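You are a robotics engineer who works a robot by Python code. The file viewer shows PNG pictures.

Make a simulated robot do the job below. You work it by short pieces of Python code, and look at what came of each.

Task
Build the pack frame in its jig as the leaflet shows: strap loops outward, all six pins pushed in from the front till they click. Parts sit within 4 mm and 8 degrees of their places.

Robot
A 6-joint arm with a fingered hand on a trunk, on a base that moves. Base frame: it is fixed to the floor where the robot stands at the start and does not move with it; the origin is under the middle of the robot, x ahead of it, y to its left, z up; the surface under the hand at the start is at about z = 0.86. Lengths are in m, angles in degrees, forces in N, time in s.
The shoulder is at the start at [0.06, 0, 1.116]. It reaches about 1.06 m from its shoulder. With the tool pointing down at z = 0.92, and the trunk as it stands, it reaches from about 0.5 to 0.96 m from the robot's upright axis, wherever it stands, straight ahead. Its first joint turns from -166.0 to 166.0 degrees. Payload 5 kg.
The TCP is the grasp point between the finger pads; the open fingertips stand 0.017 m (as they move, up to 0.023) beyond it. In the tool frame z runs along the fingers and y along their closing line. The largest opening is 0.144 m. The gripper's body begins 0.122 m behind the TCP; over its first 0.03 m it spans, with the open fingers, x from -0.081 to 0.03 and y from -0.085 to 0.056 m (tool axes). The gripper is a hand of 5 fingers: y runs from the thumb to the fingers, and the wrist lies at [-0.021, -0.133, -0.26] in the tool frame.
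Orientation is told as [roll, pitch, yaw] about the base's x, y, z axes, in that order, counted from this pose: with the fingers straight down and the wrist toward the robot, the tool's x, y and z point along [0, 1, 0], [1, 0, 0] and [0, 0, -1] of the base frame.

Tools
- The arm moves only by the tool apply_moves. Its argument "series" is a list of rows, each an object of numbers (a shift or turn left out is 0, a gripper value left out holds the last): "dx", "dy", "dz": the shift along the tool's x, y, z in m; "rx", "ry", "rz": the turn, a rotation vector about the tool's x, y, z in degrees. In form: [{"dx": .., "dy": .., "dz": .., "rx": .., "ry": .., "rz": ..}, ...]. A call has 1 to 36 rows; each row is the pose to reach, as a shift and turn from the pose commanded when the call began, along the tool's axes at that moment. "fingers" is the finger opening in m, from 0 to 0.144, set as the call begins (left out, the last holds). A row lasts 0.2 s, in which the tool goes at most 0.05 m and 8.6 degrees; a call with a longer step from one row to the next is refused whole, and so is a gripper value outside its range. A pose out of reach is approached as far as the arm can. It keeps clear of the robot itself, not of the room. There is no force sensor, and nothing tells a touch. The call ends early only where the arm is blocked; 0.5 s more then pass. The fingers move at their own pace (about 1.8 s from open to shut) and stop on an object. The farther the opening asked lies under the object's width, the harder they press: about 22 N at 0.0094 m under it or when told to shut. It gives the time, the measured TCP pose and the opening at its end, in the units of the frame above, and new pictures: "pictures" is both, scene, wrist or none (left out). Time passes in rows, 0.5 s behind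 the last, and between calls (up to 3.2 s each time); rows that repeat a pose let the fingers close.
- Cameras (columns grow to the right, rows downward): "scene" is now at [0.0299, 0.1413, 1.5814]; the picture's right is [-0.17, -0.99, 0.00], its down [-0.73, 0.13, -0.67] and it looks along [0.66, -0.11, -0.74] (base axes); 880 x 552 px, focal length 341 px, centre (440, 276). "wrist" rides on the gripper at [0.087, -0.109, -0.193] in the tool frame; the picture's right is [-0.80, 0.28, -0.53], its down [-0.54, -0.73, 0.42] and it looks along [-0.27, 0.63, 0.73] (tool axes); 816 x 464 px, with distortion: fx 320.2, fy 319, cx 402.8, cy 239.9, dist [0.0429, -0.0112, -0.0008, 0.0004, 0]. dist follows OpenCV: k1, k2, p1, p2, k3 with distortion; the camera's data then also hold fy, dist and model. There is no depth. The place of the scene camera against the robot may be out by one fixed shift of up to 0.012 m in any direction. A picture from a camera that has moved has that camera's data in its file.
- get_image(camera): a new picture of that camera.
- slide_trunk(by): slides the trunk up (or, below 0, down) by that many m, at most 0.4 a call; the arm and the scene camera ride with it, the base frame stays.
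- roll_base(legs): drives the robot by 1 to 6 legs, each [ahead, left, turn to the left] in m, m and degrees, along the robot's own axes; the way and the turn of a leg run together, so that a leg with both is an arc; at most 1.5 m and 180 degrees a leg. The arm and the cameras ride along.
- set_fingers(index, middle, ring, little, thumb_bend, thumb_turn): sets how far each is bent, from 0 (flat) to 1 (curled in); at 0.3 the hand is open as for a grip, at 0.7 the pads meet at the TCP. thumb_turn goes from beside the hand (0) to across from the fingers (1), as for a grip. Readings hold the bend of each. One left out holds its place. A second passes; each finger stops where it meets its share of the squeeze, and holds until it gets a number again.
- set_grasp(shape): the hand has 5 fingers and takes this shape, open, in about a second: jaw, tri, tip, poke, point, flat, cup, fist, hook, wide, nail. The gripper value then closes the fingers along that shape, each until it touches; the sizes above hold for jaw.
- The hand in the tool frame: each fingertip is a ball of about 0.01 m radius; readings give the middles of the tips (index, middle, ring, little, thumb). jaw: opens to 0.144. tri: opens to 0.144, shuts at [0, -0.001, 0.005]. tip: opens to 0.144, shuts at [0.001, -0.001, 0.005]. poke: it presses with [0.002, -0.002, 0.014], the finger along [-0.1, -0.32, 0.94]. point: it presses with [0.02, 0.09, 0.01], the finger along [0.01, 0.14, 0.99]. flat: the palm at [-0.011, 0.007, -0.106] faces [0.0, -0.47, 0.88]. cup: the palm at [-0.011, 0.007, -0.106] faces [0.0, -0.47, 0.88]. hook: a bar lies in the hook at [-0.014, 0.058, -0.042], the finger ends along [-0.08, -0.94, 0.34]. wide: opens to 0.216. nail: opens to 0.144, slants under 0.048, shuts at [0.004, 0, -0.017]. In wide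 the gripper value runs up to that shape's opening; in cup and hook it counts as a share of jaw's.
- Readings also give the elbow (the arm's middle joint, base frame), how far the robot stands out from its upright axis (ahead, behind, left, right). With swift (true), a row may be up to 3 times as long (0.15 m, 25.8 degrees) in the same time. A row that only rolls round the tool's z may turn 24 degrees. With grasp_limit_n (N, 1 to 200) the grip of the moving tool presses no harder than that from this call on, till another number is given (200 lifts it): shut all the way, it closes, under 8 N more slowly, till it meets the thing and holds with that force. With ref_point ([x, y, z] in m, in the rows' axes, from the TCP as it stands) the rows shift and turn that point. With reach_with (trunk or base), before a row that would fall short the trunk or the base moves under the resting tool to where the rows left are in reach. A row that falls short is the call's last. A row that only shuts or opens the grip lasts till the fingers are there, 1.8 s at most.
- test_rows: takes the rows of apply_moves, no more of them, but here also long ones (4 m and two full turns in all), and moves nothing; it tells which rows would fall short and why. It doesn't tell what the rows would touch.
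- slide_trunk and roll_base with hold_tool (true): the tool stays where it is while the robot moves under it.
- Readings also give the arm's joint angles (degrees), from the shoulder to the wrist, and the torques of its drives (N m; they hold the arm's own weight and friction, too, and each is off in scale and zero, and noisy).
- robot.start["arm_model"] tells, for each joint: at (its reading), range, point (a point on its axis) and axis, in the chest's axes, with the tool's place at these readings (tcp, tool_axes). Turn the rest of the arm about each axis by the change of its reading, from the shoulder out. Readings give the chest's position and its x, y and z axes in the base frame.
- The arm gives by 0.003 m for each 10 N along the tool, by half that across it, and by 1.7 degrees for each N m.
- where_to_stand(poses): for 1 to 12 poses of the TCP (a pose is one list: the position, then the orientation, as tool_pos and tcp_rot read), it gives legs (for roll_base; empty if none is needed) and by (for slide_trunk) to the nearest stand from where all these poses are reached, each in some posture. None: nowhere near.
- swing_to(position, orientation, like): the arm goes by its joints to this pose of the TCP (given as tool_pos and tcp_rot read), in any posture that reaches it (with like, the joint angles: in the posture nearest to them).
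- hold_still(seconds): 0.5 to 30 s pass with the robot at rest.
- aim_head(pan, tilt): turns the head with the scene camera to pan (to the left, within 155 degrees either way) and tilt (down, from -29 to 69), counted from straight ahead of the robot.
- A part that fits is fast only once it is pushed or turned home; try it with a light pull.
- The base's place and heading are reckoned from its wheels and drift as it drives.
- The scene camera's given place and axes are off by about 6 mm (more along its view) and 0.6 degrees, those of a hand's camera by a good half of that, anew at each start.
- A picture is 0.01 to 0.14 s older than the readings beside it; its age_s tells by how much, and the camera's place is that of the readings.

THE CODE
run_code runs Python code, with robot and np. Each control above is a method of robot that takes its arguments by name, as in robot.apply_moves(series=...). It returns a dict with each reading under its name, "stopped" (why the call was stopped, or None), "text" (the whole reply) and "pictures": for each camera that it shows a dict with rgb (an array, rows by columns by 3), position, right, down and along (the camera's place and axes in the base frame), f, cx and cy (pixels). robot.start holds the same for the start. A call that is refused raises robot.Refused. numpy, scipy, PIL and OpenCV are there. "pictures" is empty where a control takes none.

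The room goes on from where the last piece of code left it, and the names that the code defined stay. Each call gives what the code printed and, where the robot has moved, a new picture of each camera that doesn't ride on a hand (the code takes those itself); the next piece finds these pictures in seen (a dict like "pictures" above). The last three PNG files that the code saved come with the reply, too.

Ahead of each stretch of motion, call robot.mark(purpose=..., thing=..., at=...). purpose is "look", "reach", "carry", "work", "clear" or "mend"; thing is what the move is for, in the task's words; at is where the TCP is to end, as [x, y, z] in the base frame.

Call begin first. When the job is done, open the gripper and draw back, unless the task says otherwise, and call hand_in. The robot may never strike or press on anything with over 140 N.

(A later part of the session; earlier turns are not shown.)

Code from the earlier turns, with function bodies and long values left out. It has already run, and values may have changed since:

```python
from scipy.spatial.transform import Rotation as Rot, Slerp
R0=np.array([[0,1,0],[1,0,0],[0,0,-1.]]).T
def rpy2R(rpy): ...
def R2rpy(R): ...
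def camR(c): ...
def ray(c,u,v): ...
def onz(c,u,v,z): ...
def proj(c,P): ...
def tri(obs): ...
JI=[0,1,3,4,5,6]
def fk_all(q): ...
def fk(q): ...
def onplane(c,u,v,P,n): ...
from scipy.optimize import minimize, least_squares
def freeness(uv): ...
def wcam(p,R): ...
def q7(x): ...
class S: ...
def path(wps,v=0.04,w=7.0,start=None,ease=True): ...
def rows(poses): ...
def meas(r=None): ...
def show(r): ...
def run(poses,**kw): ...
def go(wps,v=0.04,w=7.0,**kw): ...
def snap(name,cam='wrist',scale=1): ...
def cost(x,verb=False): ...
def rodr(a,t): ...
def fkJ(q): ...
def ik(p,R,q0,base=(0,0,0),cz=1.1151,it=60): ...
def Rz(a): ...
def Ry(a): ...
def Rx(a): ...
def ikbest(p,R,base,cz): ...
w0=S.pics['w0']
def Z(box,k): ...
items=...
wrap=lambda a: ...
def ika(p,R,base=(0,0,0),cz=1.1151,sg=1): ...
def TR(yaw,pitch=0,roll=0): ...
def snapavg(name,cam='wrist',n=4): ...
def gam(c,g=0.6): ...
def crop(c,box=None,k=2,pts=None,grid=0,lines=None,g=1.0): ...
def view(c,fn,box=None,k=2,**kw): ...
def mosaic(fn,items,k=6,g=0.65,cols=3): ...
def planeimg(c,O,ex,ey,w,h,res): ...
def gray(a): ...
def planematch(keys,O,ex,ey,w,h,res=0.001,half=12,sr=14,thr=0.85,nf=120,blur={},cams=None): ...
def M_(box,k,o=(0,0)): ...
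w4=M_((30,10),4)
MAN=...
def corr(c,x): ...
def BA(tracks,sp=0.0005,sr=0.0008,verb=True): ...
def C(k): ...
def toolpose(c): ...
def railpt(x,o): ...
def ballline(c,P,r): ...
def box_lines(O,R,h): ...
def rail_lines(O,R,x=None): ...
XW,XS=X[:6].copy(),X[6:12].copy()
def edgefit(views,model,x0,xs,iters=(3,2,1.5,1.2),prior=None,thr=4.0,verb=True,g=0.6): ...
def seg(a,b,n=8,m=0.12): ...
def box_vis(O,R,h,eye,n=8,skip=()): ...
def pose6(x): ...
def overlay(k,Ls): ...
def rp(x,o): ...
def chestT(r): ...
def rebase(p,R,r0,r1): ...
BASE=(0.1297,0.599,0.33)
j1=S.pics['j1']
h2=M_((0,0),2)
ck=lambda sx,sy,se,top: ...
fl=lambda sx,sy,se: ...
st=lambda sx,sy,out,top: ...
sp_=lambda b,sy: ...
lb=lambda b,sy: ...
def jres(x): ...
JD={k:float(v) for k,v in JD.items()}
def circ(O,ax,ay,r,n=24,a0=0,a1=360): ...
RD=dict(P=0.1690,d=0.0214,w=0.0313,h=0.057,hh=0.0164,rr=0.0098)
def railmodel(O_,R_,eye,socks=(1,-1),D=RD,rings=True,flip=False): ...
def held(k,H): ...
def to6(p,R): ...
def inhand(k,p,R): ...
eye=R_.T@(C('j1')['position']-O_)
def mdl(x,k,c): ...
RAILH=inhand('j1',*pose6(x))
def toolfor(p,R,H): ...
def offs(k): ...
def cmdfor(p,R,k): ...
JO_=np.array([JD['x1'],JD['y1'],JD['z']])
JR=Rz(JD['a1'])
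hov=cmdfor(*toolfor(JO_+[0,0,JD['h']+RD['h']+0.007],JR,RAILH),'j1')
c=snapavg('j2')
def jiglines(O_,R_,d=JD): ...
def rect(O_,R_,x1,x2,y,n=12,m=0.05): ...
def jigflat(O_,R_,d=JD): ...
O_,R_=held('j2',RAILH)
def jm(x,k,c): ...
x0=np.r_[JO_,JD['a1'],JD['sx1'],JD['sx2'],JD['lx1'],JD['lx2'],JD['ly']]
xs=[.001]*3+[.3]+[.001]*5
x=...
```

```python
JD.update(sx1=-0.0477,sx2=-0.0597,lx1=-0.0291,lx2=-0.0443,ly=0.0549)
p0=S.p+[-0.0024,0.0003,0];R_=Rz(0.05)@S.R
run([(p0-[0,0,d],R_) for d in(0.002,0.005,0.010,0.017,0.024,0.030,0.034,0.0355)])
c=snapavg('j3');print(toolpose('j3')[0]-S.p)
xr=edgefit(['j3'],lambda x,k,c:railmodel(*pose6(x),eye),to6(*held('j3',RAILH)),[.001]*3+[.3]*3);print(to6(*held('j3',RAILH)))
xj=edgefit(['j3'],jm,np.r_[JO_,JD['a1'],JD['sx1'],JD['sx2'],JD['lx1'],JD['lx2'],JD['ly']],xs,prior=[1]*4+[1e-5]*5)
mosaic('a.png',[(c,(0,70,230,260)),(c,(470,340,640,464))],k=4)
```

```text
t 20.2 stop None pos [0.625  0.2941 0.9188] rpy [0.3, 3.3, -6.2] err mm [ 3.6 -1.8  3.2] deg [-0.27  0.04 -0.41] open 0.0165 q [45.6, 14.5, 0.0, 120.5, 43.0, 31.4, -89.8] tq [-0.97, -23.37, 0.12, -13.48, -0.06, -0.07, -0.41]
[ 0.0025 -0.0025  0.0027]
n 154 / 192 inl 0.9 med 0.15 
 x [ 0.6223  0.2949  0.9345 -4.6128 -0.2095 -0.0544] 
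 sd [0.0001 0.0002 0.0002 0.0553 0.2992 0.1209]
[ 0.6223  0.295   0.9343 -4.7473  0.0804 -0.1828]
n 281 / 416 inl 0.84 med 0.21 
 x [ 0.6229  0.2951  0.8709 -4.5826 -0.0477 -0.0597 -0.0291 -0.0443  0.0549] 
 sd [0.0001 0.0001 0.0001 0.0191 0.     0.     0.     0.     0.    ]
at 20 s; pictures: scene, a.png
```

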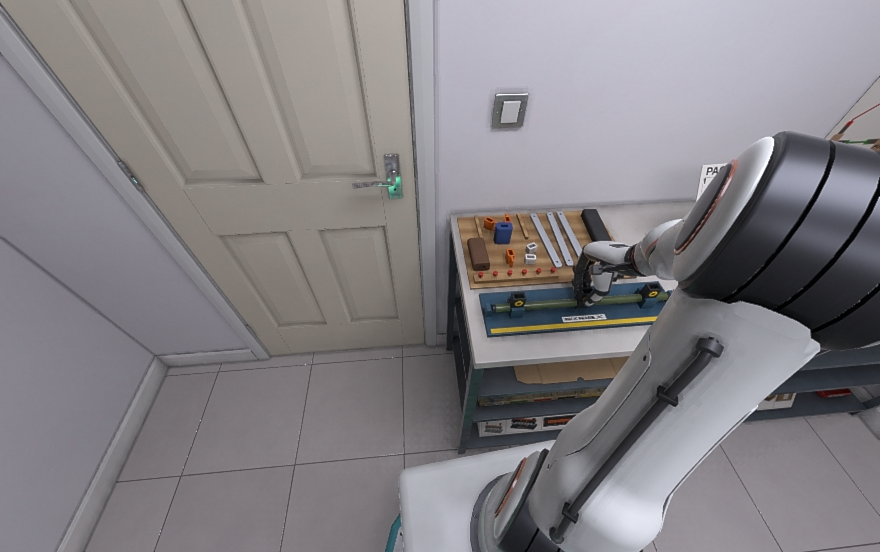

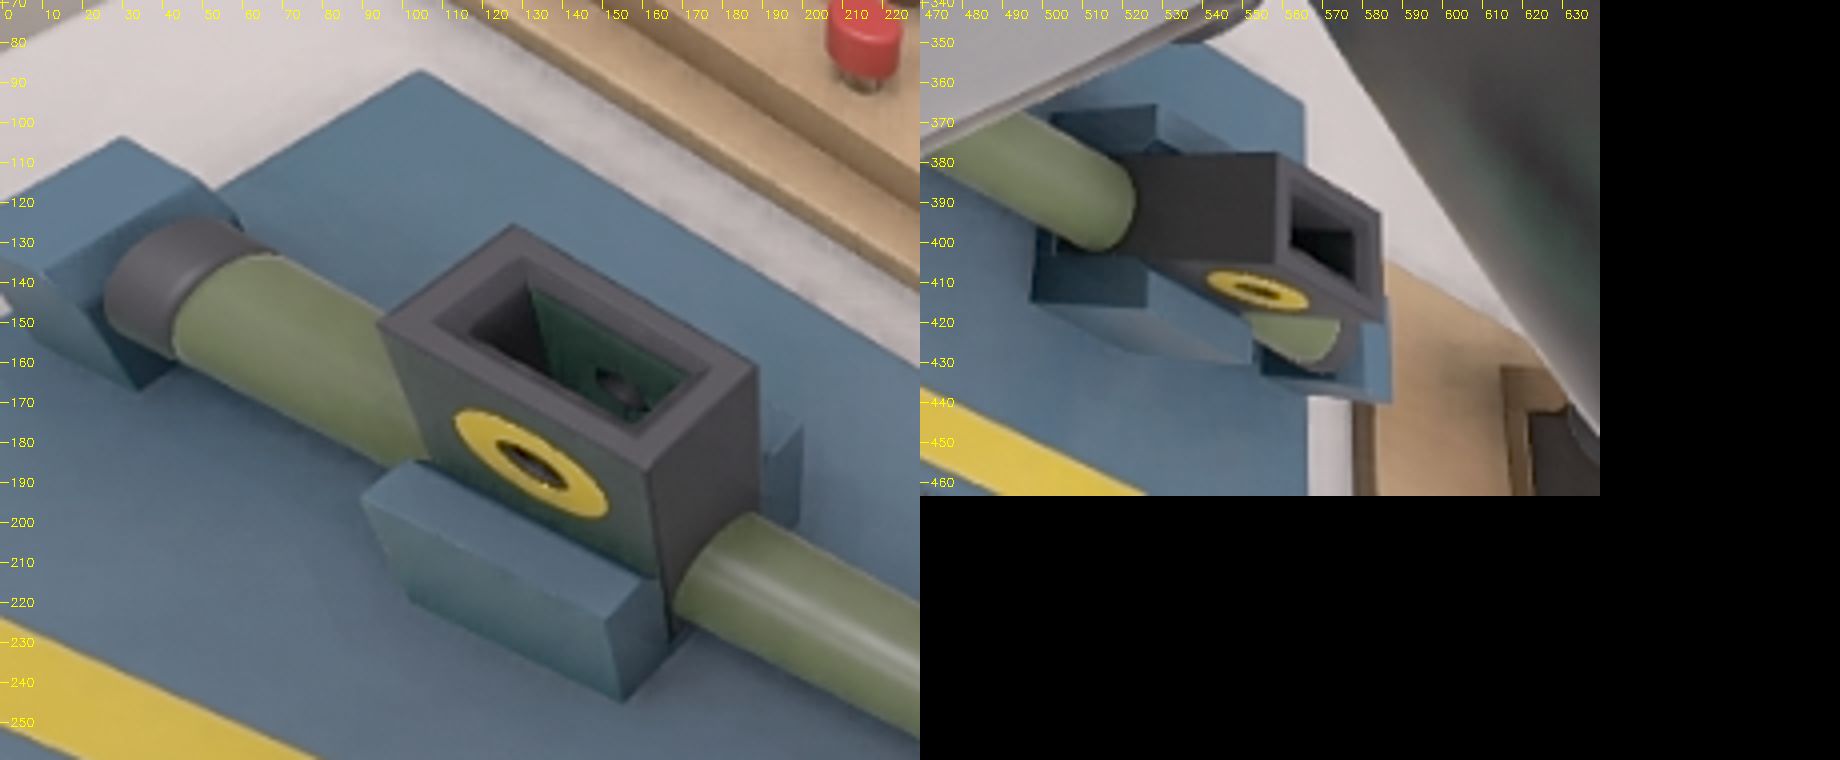

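```python
j2=S.pics['j2'];j3=S.pics['j3']
mosaic('a.png',[(j2,(370,165,440,230)),(j2,(415,85,490,150)),(j3,(385,115,455,185)),(j2,(140,60,230,130)),(j2,(310,115,400,185)),(j2,(270,85,340,150))],k=7,g=0.9)
```

```text
at 20 s; pictures: a.png
```

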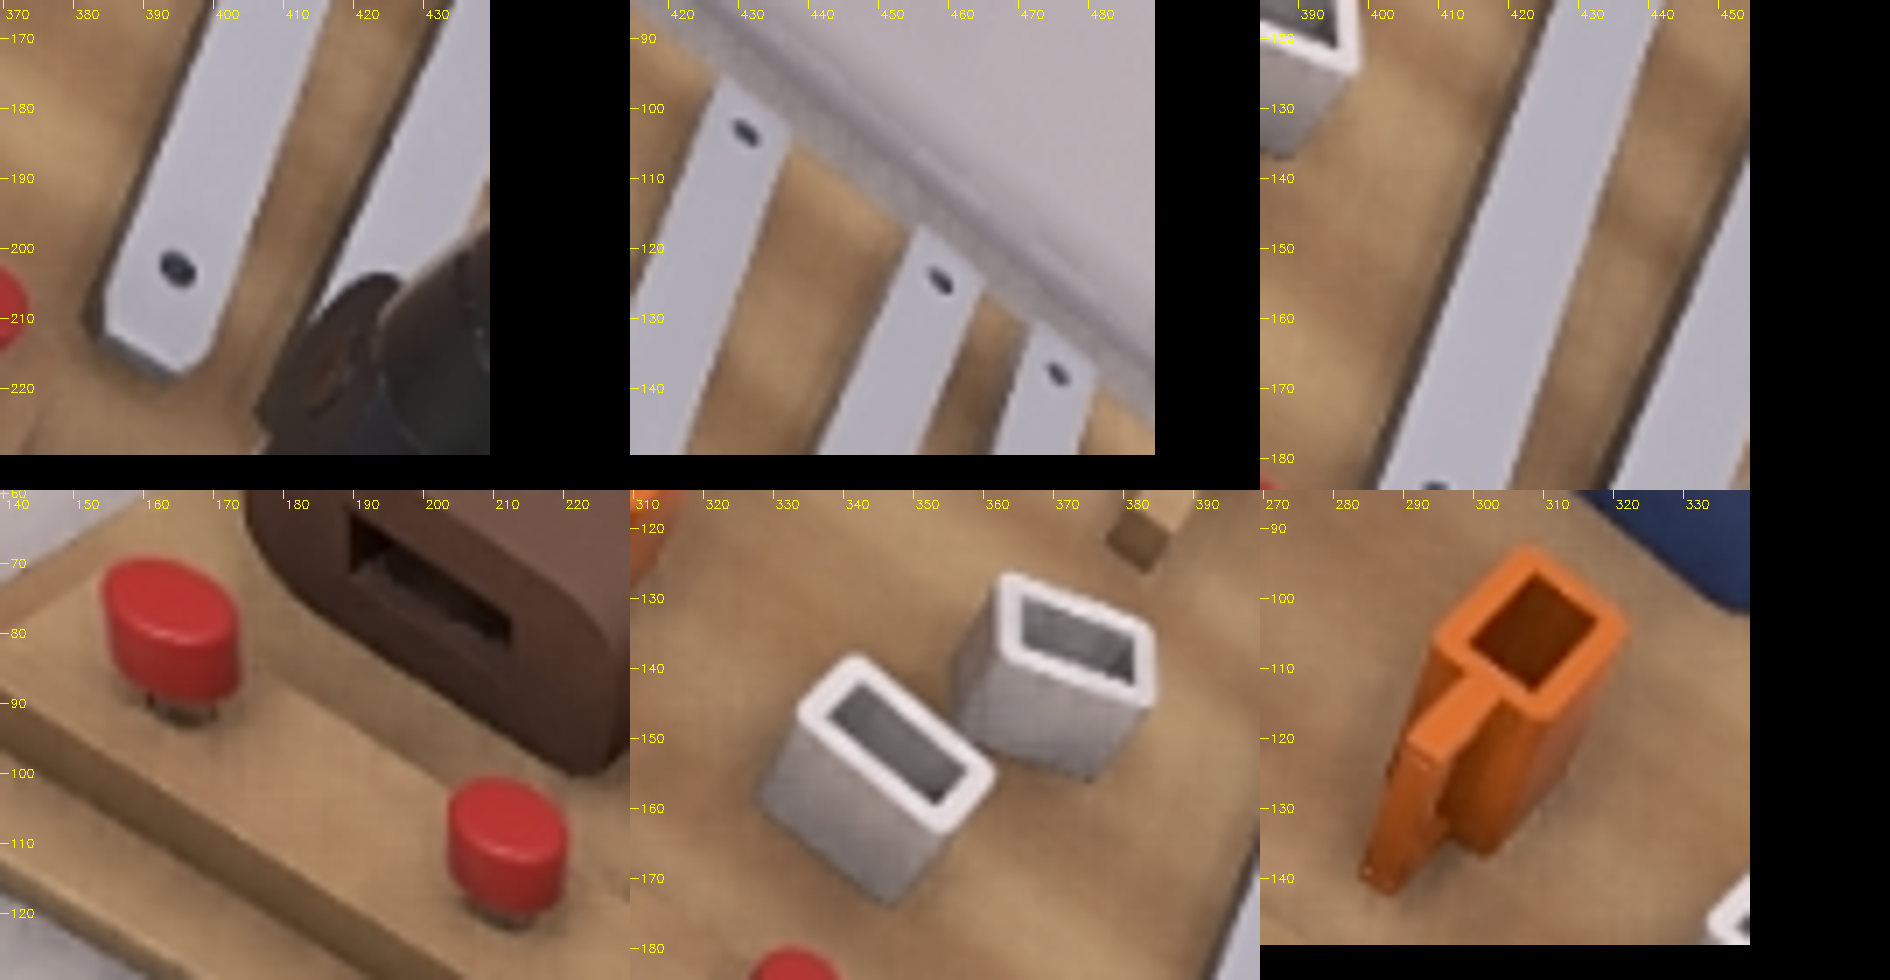

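```python
def xform(c,D,t):
    d=dict(c);d['position']=D@c['position']+t
    for a in('right','down','along'): d[a]=D@c[a]
    return d
D01=Rz(JD['a1']-JD['a0']);t01=np.array([JD['x1'],JD['y1'],0])-D01@[JD['x0'],JD['y0'],0]
FIX={k:(D01,t01) for k in('w0','leaf','r1','r2','r3','s0','s1','s2')}
def C(k):
    c=S.pics[k];c=corr(c,XW if 'dist' in c else XS)
    return xform(c,*FIX[k]) if k in FIX else c
v1=M_((370,165),7);v2=M_((415,85),7,(630,0))
for nm,o in dict(n1=[('j2',v1(178,269)),('w0',w4(841,638))],f1=[('j2',v2(746,133)),('w0',w4(1087,413)),('j1',h2(866,342))],f2=[('j2',v2(941,281)),('w0',w4(1176,481))],f3=[('j2',v2(1058,374)),('w0',w4(1230,524))]).items(): print(nm,tri([(C(k),*uv) for k,uv in o]))
SD=dict(L=0.24,w=0.019,t=0.008,hp=0.208,cx=0.005,cy=0.003,hr=0.003)
def stay_lines(O_,R_,eye,D=SD,ends=(1,-1),span=(-1,1),n=24):
    """stay frame: x along the length, y width, z thickness; origin in the middle"""
    L,w,t=D['L']/2,D['w']/2,D['t']/2;sz=np.sign(eye[2]);Ls=[];a,b=span[0]*(L-D['cx']),span[1]*(L-D['cx'])
    for sy in(1,-1):
        Ls.append(seg([a,sy*w,sz*t],[b,sy*w,sz*t],n,0.02))
        if sy*eye[1]>0.03: Ls.append(seg([a,sy*w,-sz*t],[b,sy*w,-sz*t],n,0.02))
    for e in ends:
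        Ls.append(circ(np.array([e*D['hp']/2,0,sz*t]),[1,0,0],[0,1,0],D['hr'],12))
        Ls.append(seg([e*L,w-D['cy'],sz*t],[e*L,-w+D['cy'],sz*t],5,0.15))
        for sy in(1,-1): Ls.append(seg([e*L,sy*(w-D['cy']),sz*t],[e*(L-D['cx']),sy*w,sz*t],2,0.35))
    return [O_+l@R_.T for l in Ls]
hs=[[onz(C('w0'),*w4(*items['stay%d%s'%(i,e)][0]),0.875) for e in 'nf'] for i in(1,2,3)]
x0=np.r_[np.concatenate([[*((a+b)/2)[:2],np.degrees(np.arctan2(*(b-a)[1::-1]))] for a,b in hs]),0.875,0.24,0.019,0.008,0.208,0.003];print(x0)
def sm(x,k,c):
    D=dict(SD,L=x[10],w=x[11],t=x[12],hp=x[13],hr=x[14]);Ls=[]
    for i in range(3):
        O_=np.array([x[3*i],x[3*i+1],x[9]-x[12]/2]);e=Rz(x0[3*i+2]).T@(c['position']-[x0[3*i],x0[3*i+1],0.87])
        if k=='j2': Ls+=stay_lines(O_,Rz(x[3*i+2]),e,D,ends=(1,-1) if i==0 else (1,),span=((-1,1),(-0.7,1),(0.1,1))[i])
        else: Ls+=stay_lines(O_,Rz(x[3*i+2]),e,D)
    return Ls
xst=edgefit(['w0','j2'],sm,x0,[.001,.001,.3]*3+[.001]*6,iters=(3,2,1.5,1.2,1.0),g=0.9)
mosaic('a.png',[(w0,(220,100,350,215),overlay('w0',sm(xst,'w0',C('w0')))),(j2,(370,85,500,225),overlay('j2',sm(xst,'j2',C('j2'))))],k=6,g=0.9)
```

```text
n1 (array([0.7743, 0.2968, 0.8787]), [array([ 0. , -0.2]), array([-0. ,  0.1])])
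f1 (array([0.9781, 0.2913, 0.8798]), [array([ 0.7, -0.2]), array([ 0., -0.]), array([-0.6,  0.2])])
f2 (array([0.9779, 0.2376, 0.8785]), [array([ 0. , -0.1]), array([-0. ,  0.1])])
f3 (array([0.9757, 0.2031, 0.8785]), [array([ 0. , -0.1]), array([-0. ,  0.1])])
[ 0.8803  0.2953 -1.4923  0.8795  0.2504 -6.74    0.8768  0.2113 -4.3738  0.875   0.24    0.019   0.008   0.208   0.003 ]
n 590 / 642 inl 0.98 med 0.07 
 x [ 0.877   0.2941 -1.4598  0.8767  0.2493 -6.7671  0.8739  0.2105 -4.4457  0.878   0.2421  0.0199  0.      0.2049  0.0031] 
 sd [0.0003 0.0001 0.0676 0.0004 0.0001 0.0806 0.0004 0.0001 0.0909 0.0002 0.0008 0.0001 0.0004 0.0004 0.0001]
at 20 s; pictures: a.png
```

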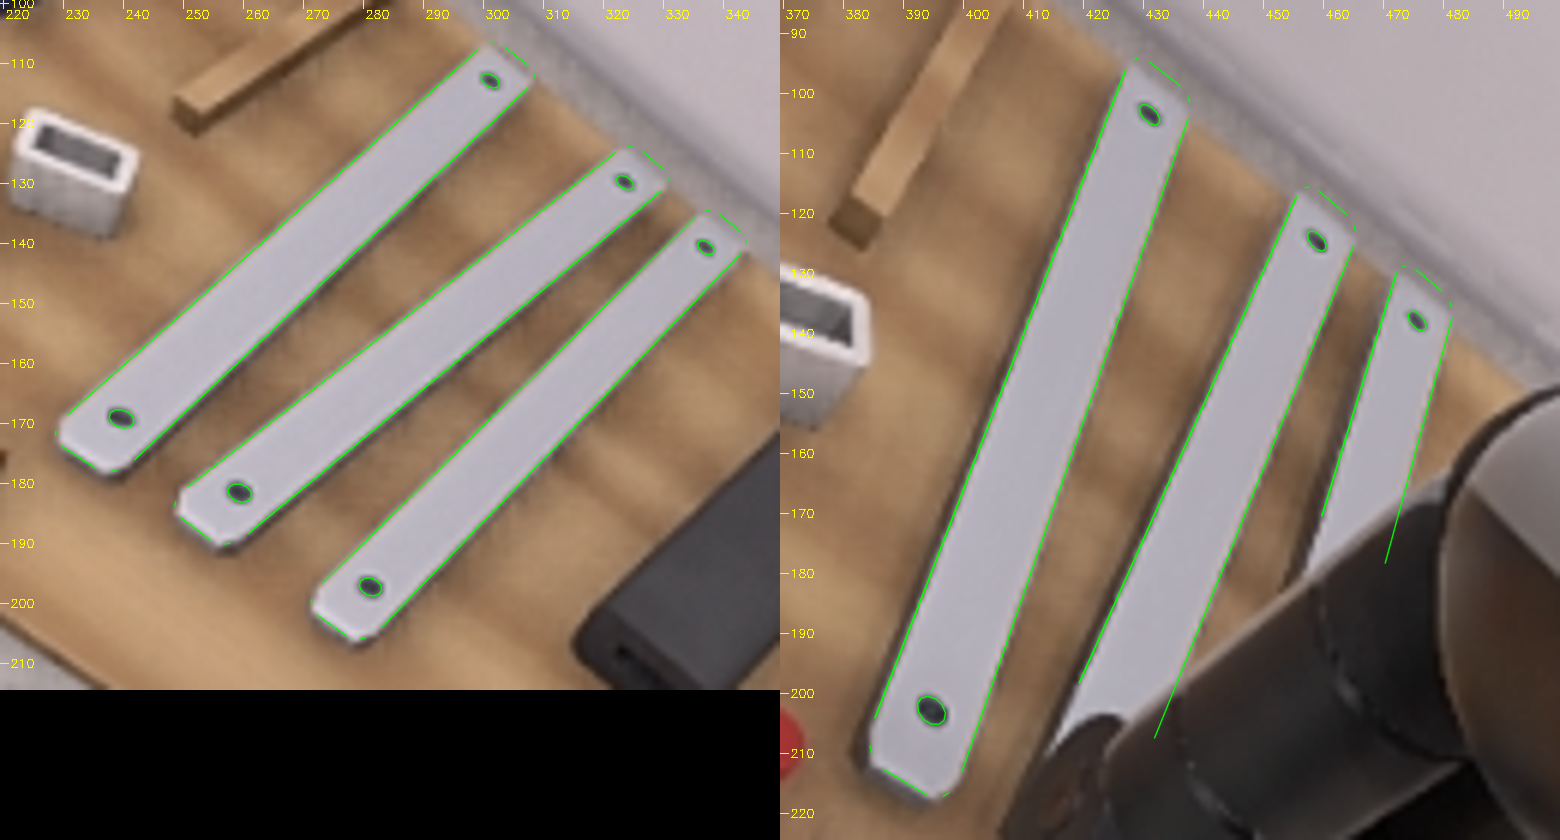

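```python
print(tri([(C('j2'),*M_((0,60),2.6)(284,89)),(C('w0'),*w4(35,274))]),tri([(C('j1'),*h2(628,144)),(C('w0'),*w4(682,57))]))
SD.update(L=0.240,w=0.020,hp=0.205,hr=0.0031)
STAY=[(np.array([xst[3*i],xst[3*i+1],xst[9]]),xst[3*i+2]) for i in range(3)]
O_,a=STAY[0];pts=[O_+Rz(a)@[x_,y_,-t] for t in(0,0.006,0.008,0.010) for x_,y_ in((-0.115,0.01),(-0.12,0.007),(-0.12,-0.007))]
mosaic('a.png',[(j2,(375,198,405,225),dict(pts=proj(C('j2'),pts))),(j2,(375,198,405,225)),(w0,(222,163,252,190),dict(pts=proj(C('w0'),pts)))],k=18,g=0.8)
def chk(poses,cz=None,step=1,verb=True):
    cz=cz or S.last['chest position'][2];o=[ika(p,R,BASE,cz) for p,R in poses]
    Q=np.array([q for q,d,m in o]);dq=np.abs(np.diff(np.vstack([S.last['joint angles'],Q]),axis=0)).max()
    if verb: print('n',len(poses),'min margin %.0f'%min(m for q,d,m in o),'max dq %.0f'%dq,'d %.3f..%.3f'%(min(d for q,d,m in o),max(d for q,d,m in o)),'min q6 %.0f'%Q[:,5].min(),'end',np.round(Q[-1,JI]))
    return Q
Rg=Rz(a-90)@R0
pl=path([(S.p+[0,0,0.05],S.R),(np.array([0.72,0.30,1.02]),Rz(-40)@R0),(O_+[0,0,0.07],Rg)]);Q=chk(pl);print(np.round(Q[::2,JI]))
print(wcam(O_+[0,0,0.07],Rg)['position'])
```

```text
(array([0.7326, 0.5611, 0.8615]), [array([ 0.1, -0.4]), array([-0. ,  0.3])]) (array([1.0243, 0.5341, 0.8683]), [array([-0. ,  0.2]), array([ 0.1, -0.2])])
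n 15 min margin 36 max dq 23 d 0.452..0.698 min q6 24 end [ 15.  49.  61. -62.  78.  71.]
[[ 46.  13. 120.  40.  33. -87.]
 [ 42.   9. 118.  29.  31. -65.]
 [ 35.   9. 115.   7.  24. -24.]
 [ 29.  11. 110. -25.  28.  20.]
 [ 23.  19. 103. -46.  36.  49.]
 [ 19.  28.  92. -55.  49.  63.]
 [ 16.  39.  77. -59.  64.  70.]
 [ 15.  49.  61. -62.  78.  71.]]
[0.9663 0.4007 1.1392]
at 20 s; pictures: a.png
```

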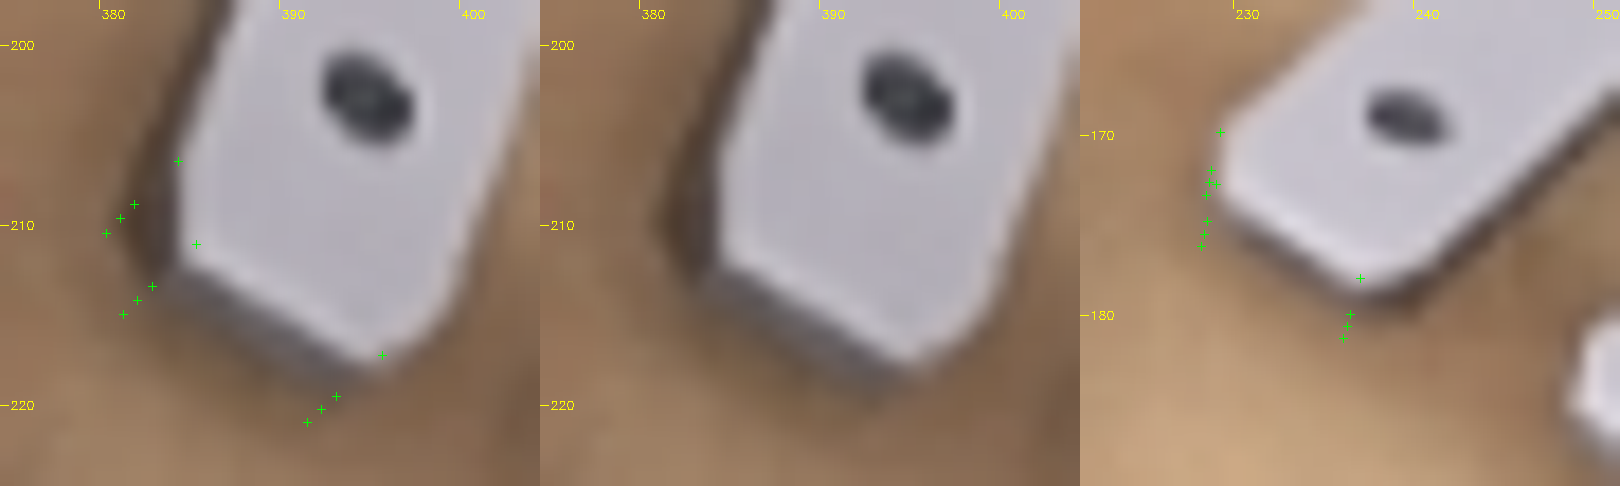

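```python
robot.mark(purpose='clear',thing='lower rail',at=(S.p+[0,0,0.05]).tolist())
run([(S.p,S.R)],fingers=0.04)
robot.mark(purpose='reach',thing='stay',at=(O_+[0,0,0.008]).tolist())
pl=path([(S.p+[0,0,0.055],S.R),(np.array([0.72,0.30,1.02]),Rz(-40)@R0),(O_+[0,0,0.055],Rg)],w=6.5);chk(pl)
run(pl,fingers=0.029);print(S.last['fingertips'])
c=snapavg('t1');print(toolpose('t1')[0]-S.p)
def staymdl(i,ends=(1,-1),span=(-1,1)):
    O_,a=STAY[i];return lambda c:stay_lines(O_-[0,0,SD['t']/2],Rz(a),Rz(a).T@(c['position']-O_),ends=ends,span=span)
view(gam(c,0.8),'a.png',None,2,grid=50,**overlay('t1',sum([staymdl(i)(C('t1')) for i in range(3)],[])))
```

```text
t 21.7 stop None pos [0.6227 0.2943 0.9179] rpy [0.3, 3.4, -6.0] err mm [ 1.3 -1.6  2.3] deg [-0.26  0.14 -0.21] open 0.0406 q [45.7, 14.5, 0.0, 120.6, 42.9, 31.4, -89.9] tq [-1.46, -23.81, -0.07, -15.03, 0.67, 0.6, -0.12]
n 16 min margin 36 max dq 22 d 0.452..0.696 min q6 24 end [ 15.  50.  62. -62.  76.  73.]
t 25.5 stop None pos [0.8769 0.2948 0.9349] rpy [0.0, 0.0, -91.6] err mm [-0.1  0.7  1.9] deg [ 0.    0.   -0.14] open 0.0289 q [14.8, 49.7, 0.0, 62.5, -61.8, 76.4, 72.4] tq [-1.34, -37.12, -0.18, -16.96, -2.48, -0.35, -0.12]
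[[0.0124, 0.024, 0.0062], [-0.012, 0.0259, 0.0048], [-0.0349, -0.0092, -0.0787], [-0.0504, -0.0115, -0.0881], [-0.0004, -0.0262, 0.0037]]
[-0.0012 -0.0002  0.0005]
at 25 s; pictures: scene, a.png
```

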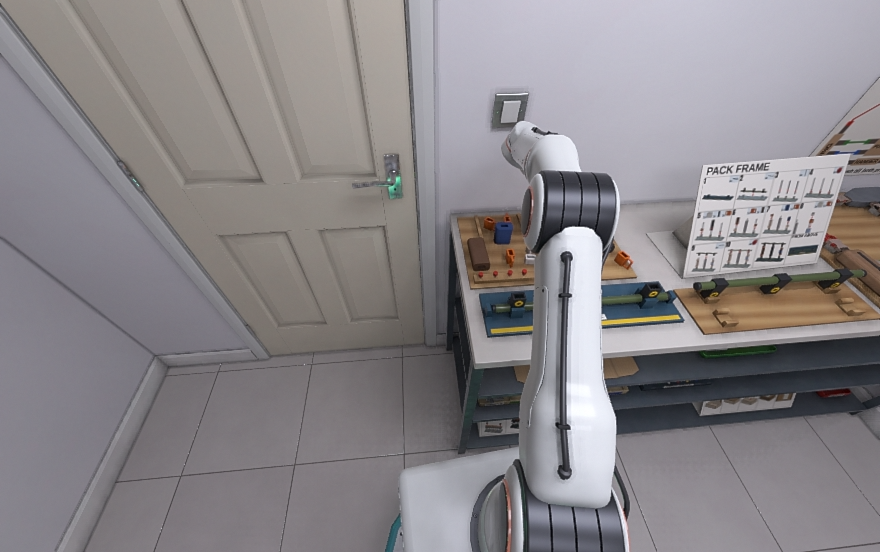

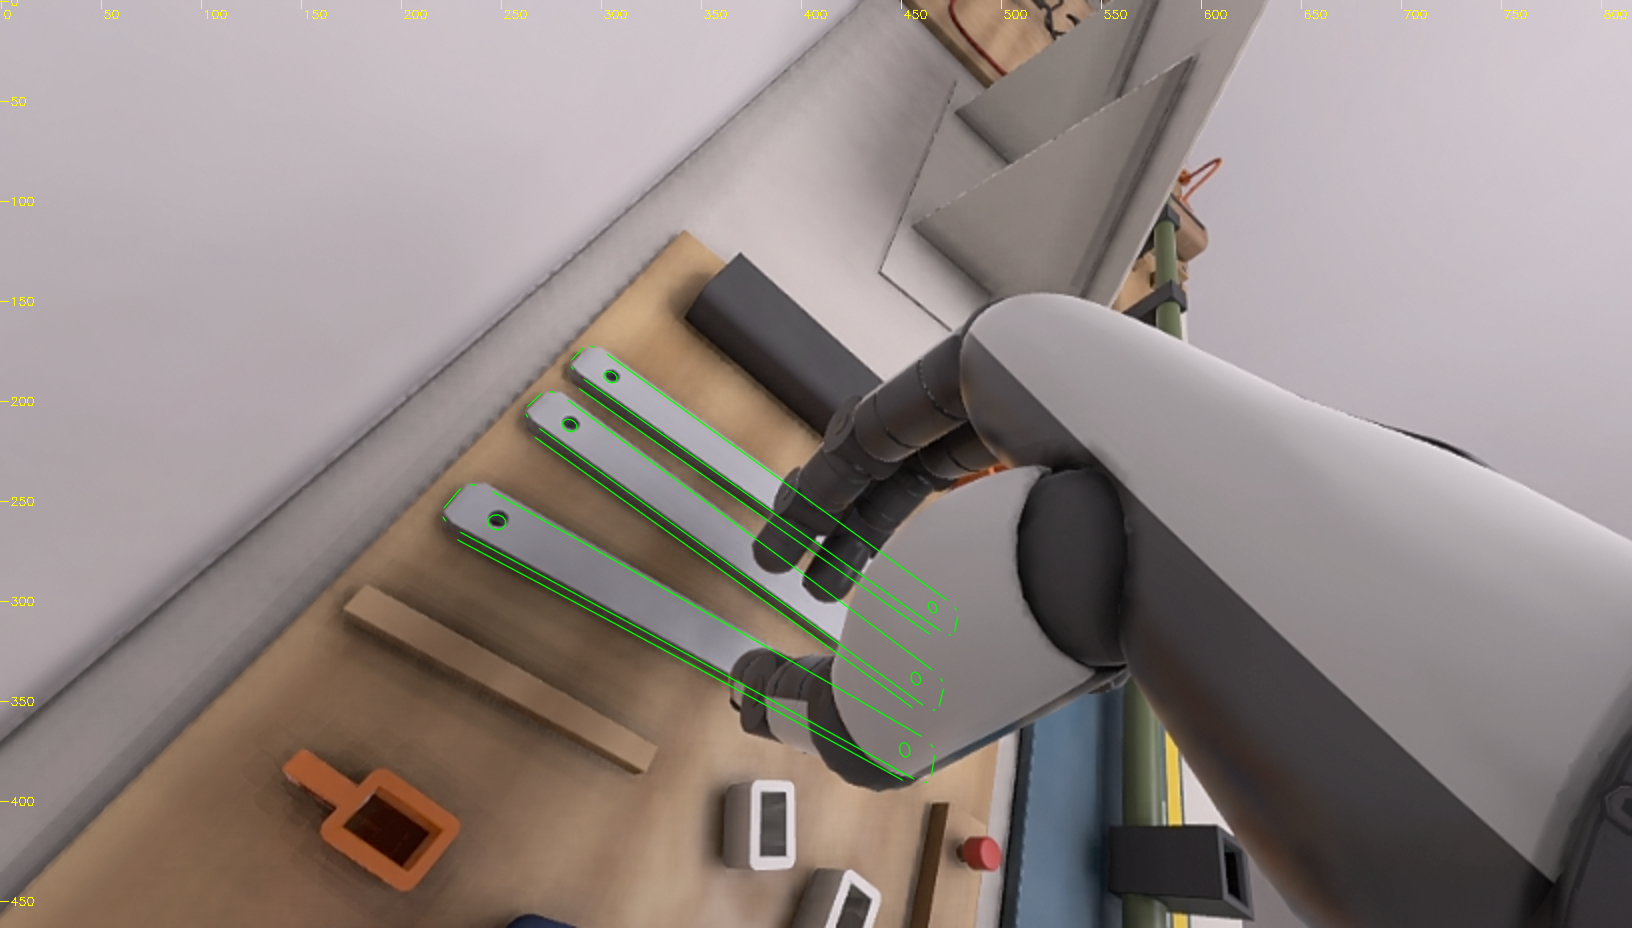

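```python
t1p=S.pics['t1']
O_,a=STAY[0];pts=[O_+Rz(a)@[x_,y_,-t] for t in(0,0.004,0.006,0.008,0.010) for x_,y_ in((0.115,0.01),(0.09,0.01))]
mosaic('a.png',[(t1p,(212,232,272,292),dict(pts=proj(C('t1'),pts))),(t1p,(212,232,272,292)),(t1p,(255,165,315,225))],k=10,g=0.6)
def sm1(x,k,c):
    Ls=[]
    for i in range(3):
        O_,a=STAY[i];Ls+=stay_lines(O_+[x[0],x[1],x[2]-x[4]/2],Rz(a+x[3]),Rz(a).T@(c['position']-O_),dict(SD,t=x[4]),ends=(1,),span=(0.15,1),n=12)
    return Ls
x=edgefit(['t1'],sm1,[0,0,0,0,0.008],[.001]*3+[.3,.001],iters=(1.5,1.2,1.0),g=0.8,prior=[.003,.003,.002,1,.003])
print(tri([(C('t1'),*h2(685,231)),(C('w0'),*w4(1427,665)),(C('leaf'),*MAN['trayBR']['leaf']),(C('r1'),*MAN['trayBR']['r1'])]))
```

```text
n 150 / 171 inl 0.95 med 0.07 
 x [ 0.0001 -0.0015 -0.0004 -0.1199  0.0097] 
 sd [0.0002 0.0003 0.0004 0.1144 0.0003]
(array([0.9888, 0.0714, 0.868 ]), [array([-0.2,  0.6]), array([-0.2,  0.3]), array([0.2, 1.1]), array([-0.5, -0.7])])
at 25 s; pictures: a.png
```

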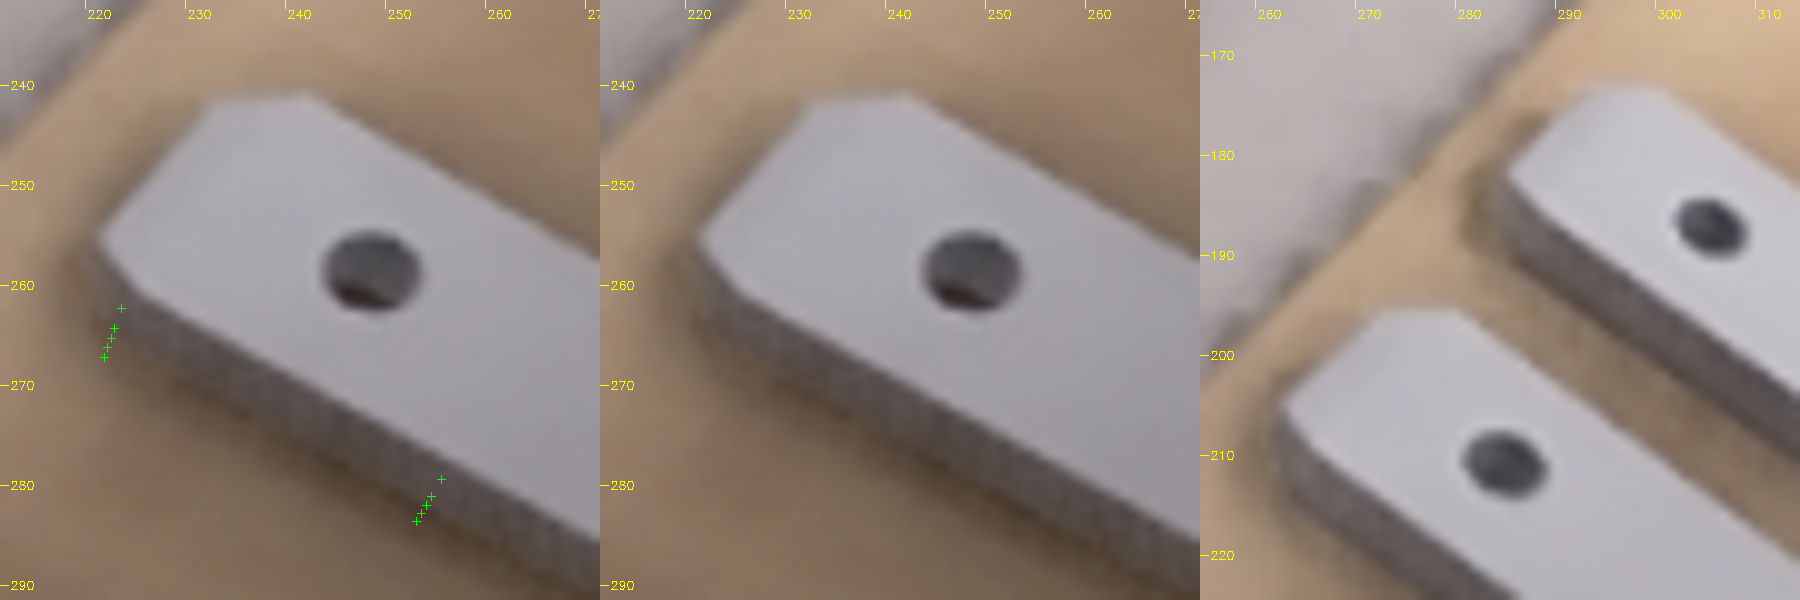

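```python
SD.update(t=0.010,L=0.241)
g=np.array([S.p[0]+0.001,S.p[1]+0.0012,0.8827])
go([(g,S.R)],v=0.016)
r=run([(S.p,S.R)],fingers=0.0);print(r['fingertips'])
c=snapavg('t2')
robot.mark(purpose='carry',thing='stay',at=[0.636,0.466,1.03])
r=go([(S.p+[0,0,0.04],S.R)],v=0.014);print(r['fingertips'])
c=snapavg('t3')
mosaic('a.png',[(S.pics['t2'],(180,150,460,400)),(c,(180,150,460,400))],k=3)
```

```text
t 26.9 stop None pos [0.881  0.2923 0.8859] rpy [-0.1, 0.0, -91.5] err mm [ 3.  -3.   3.2] deg [ 0.    0.1  -0.04] open 0.0288 q [14.8, 53.5, 0.0, 62.9, -62.1, 72.4, 76.9] tq [-1.47, -34.87, -0.01, -15.81, -2.3, 0.09, -0.11]
t 28.4 stop None pos [0.8812 0.2923 0.8856] rpy [0.0, 0.2, -91.5] err mm [ 3.2 -3.   2.9] deg [ 0.2  -0.01 -0.04] open 0.0117 q [14.8, 53.5, 0.0, 62.9, -61.8, 72.3, 76.9] tq [-1.05, -34.9, 0.15, -16.16, -2.31, 0.07, -0.18]
[[0.0132, 0.0156, 0.0058], [-0.0133, 0.0151, 0.0048], [-0.0354, -0.0093, -0.0873], [-0.051, -0.0096, -0.0949], [-0.0002, -0.0187, 0.0037]]
t 29.6 stop None pos [0.8805 0.2941 0.924 ] rpy [0.0, 0.2, -91.4] err mm [ 2.5 -1.2  1.3] deg [ 0.2  -0.    0.06] open 0.0076 q [14.8, 50.6, 0.0, 62.3, -61.8, 75.6, 73.2] tq [-1.43, -37.19, -0.57, -17.63, -2.63, -0.09, -0.19]
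[[0.0109, 0.0071, 0.004], [-0.012, 0.0144, 0.0051], [-0.036, -0.007, -0.0917], [-0.0516, -0.0068, -0.1], [-0.0005, -0.0081, 0.0024]]
at 30 s; pictures: scene, a.png
```

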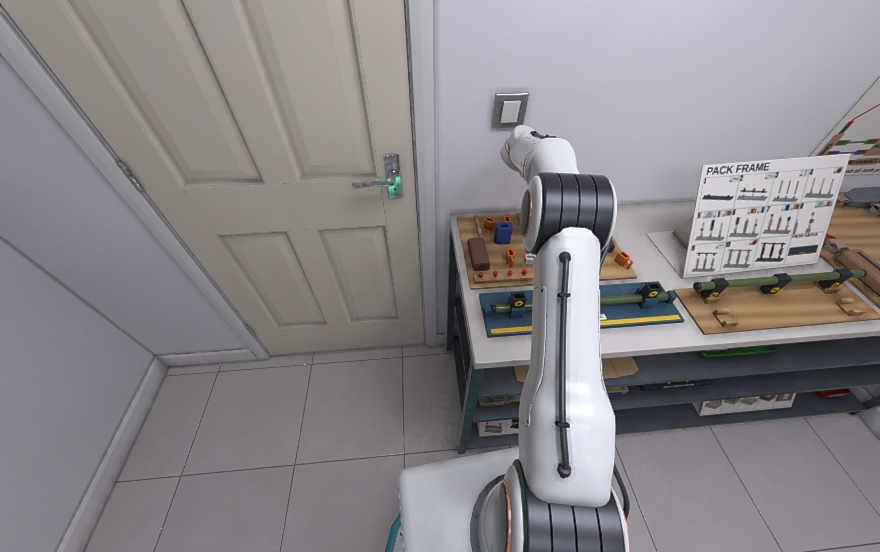

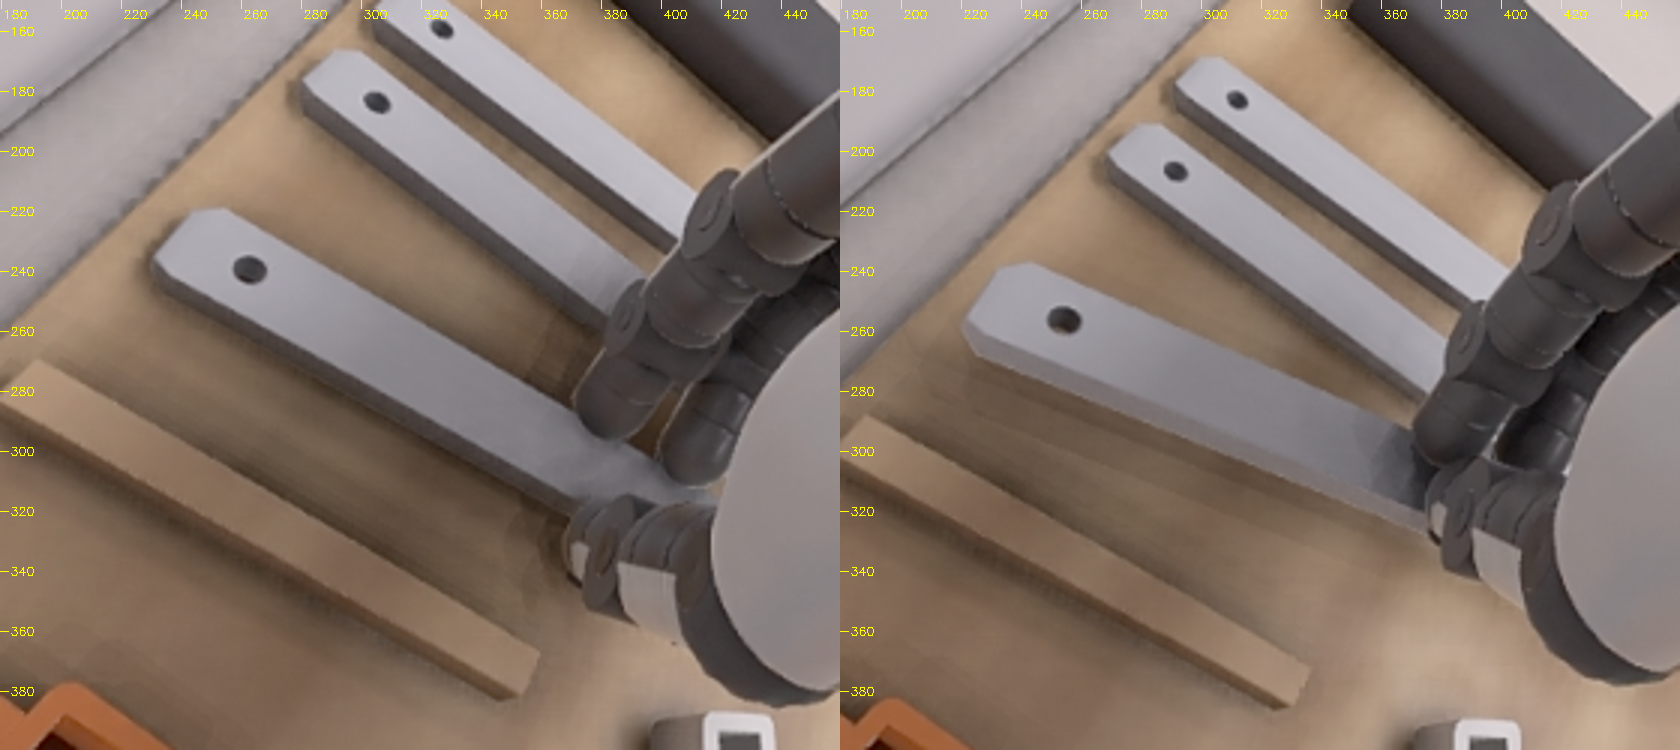

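```python
c=snapavg('t4');print(robot.get_image(camera='wrist')['text'])
print(S.last['bend'],S.last['text'])
mosaic('a.png',[(c,(180,150,560,464)),(c,(340,260,440,360))],k=3,g=0.6)
view(gam(c,0.5),'b.png',(330,250,450,370),8)
```

```text
taken
[0.71, 0.68, 1.0, 1.0, 0.68, 1.0] time_s: 29.6
tool_pos: [0.8805, 0.2941, 0.924]
tcp_rot: [0.0, 0.2, -91.4]
opening: 0.0076
shape: tri
bend: [0.71, 0.68, 1.0, 1.0, 0.68, 1.0]
fingertips: [[0.0109, 0.0071, 0.004], [-0.012, 0.0144, 0.0051], [-0.036, -0.007, -0.0917], [-0.0516, -0.0068, -0.1], [-0.0005, -0.0081, 0.0024]]
joint angles: [14.8, 50.6, 0.0, 62.3, -61.8, 75.6, 73.2]
joint torques: [-1.43, -37.19, -0.57, -17.63, -2.63, -0.09, -0.19]
elbow: [0.4783, 0.5254, 1.3099]
joints allow a turn about the tool's z of: [30.0, -50.0]
trunk travel left (down, up): [-0.525, 0.065]
robot x, y, heading: [0.1365, 0.6003, 0.3]
stands out: [0.857, 0.319, 0.319, 0.382]
chest position: [0.1331, 0.5992, 1.1168]
chest axes: [[1.0, 0.0058, -0.0017], [-0.0058, 1.0, 0.0003], [0.0017, -0.0003, 1.0]]
head pan, tilt: [-9.7, 48.1]
at 30 s; pictures: b.png
```

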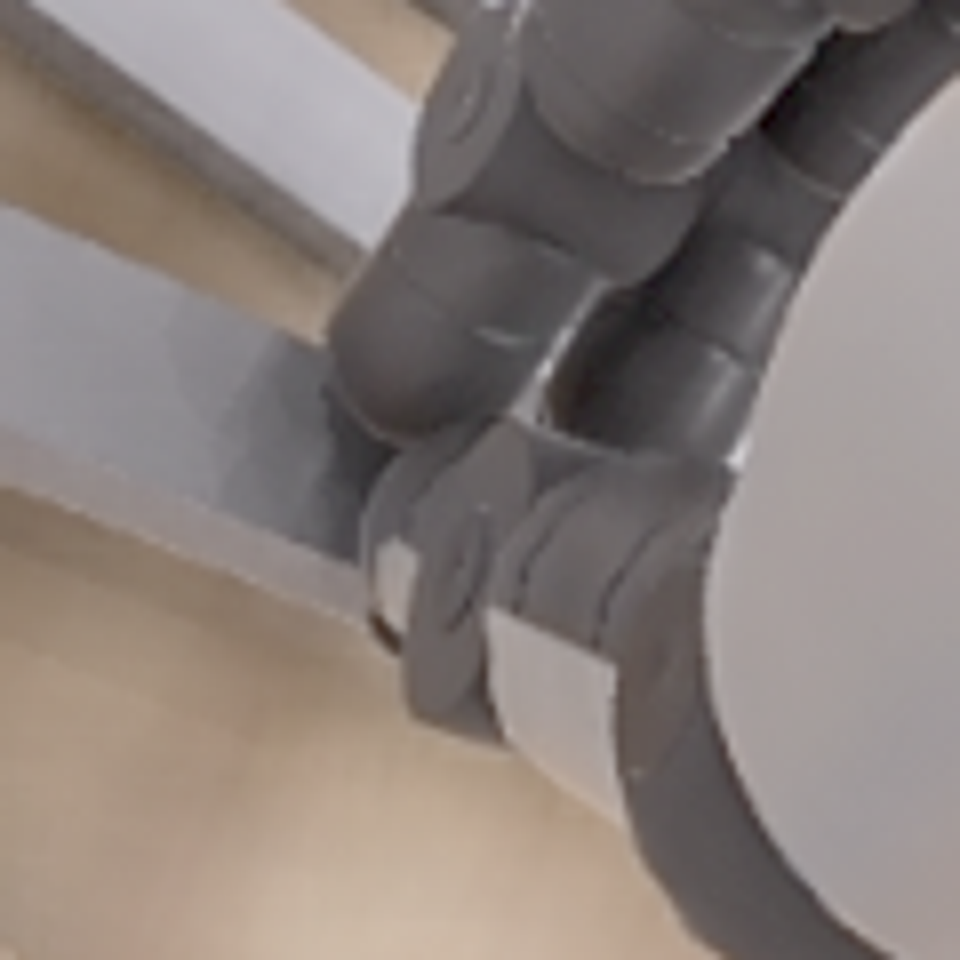

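```python
m1=M_((180,150),3);m2=M_((180,150),3,(840,0))
def stayfit(k,x0,span=(0.12,1),iters=(3,2,1.5,1.2,1),prior=None,ends=(1,)):
    O_,R_=x0;e=R_.T@(C(k)['position']-O_)
    mk=lambda x:(O_+x[:3],R_@Rot.from_rotvec(x[3:6],degrees=True).as_matrix())
    md=lambda x,k_,c:stay_lines(*mk(x),e,ends=ends,span=span,n=20)
    x=edgefit([k],md,np.zeros(6),[.001]*3+[.3]*3,iters=iters,g=0.8,prior=prior or [.01]*3+[20,10,10]);return mk(x),md(x,0,0)
def pnp(k,P3,uv,x0):
    O_,R_=x0;mk=lambda x:(O_+x[:3],R_@Rot.from_rotvec(x[3:6],degrees=True).as_matrix())
    r=least_squares(lambda x:np.r_[(proj(C(k),mk(x)[0]+np.array(P3)@mk(x)[1].T)-uv).ravel(),x[3:]/30,x[:3]/0.03],np.zeros(6),x_scale=[.001]*3+[.3]*3);print('pnp',np.round(r.fun[:-6],1));return mk(r.x)
O_,a=STAY[0]
(p2,R2),L2=stayfit('t2',(O_-[0,0,0.005],Rz(a)),iters=(5,3,2,1.5,1));h=inhand('t2',p2,R2);print('t2',p2,h[0],to6(p2,R2)[3:])
g0=pnp('t4',[[0.1025,0,0.005],[0.115,-0.01,0.005],[0.115,0.01,0.005],[0.115,0.01,-0.005],[0.015,0.01,0.005],[0.015,0.01,-0.005],[0.02,-0.01,0.005]],[m2(1064,320),m2(1029,262),m2(980,335),m2(980,354),m2(1422,505),m2(1422,527),m2(1412,428)],(p2+[0,0,0.035],R2))
(p4,R4),L4=stayfit('t4',g0);h=inhand('t4',p4,R4);print('t4',p4,h[0],to6(p4,R4)[3:])
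mosaic('a.png',[(S.pics['t2'],(200,200,440,360),overlay('t2',L2)),(c,(200,200,440,360),overlay('t4',L4))],k=3.7)
print(toolpose('t2')[0],toolpose('t4')[0])
```

```text
n 73 / 81 inl 0.97 med 0.04 
 x [  0.0047  -0.013   -0.0232 -25.0591   0.276    0.6413] 
 sd [0.0003 0.0016 0.0033 0.8337 2.5638 0.6479]
t2 [0.8817 0.2811 0.8498] [0.0009 0.0124 0.0367] [ -0.8981   0.4053 -25.0575]
pnp [ 0.5  0.2  0.4  0.9  0.2 -1.2 -1.2  1.2  1.   0.2 -4.6 -1.   3.8 -0.3]
n 72 / 81 inl 0.96 med 0.09 
 x [ 0.0001 -0.0031 -0.0114 -4.0153 -5.5094  2.0624] 
 sd [0.0003 0.0016 0.0037 0.9004 2.5567 1.5371]
t4 [0.8774 0.2967 0.9084] [-0.003  -0.0027  0.0156] [4.9199 1.8893 5.5022]
[0.881  0.2935 0.8866] [0.8803 0.2939 0.924 ]
at 30 s; pictures: a.png
```

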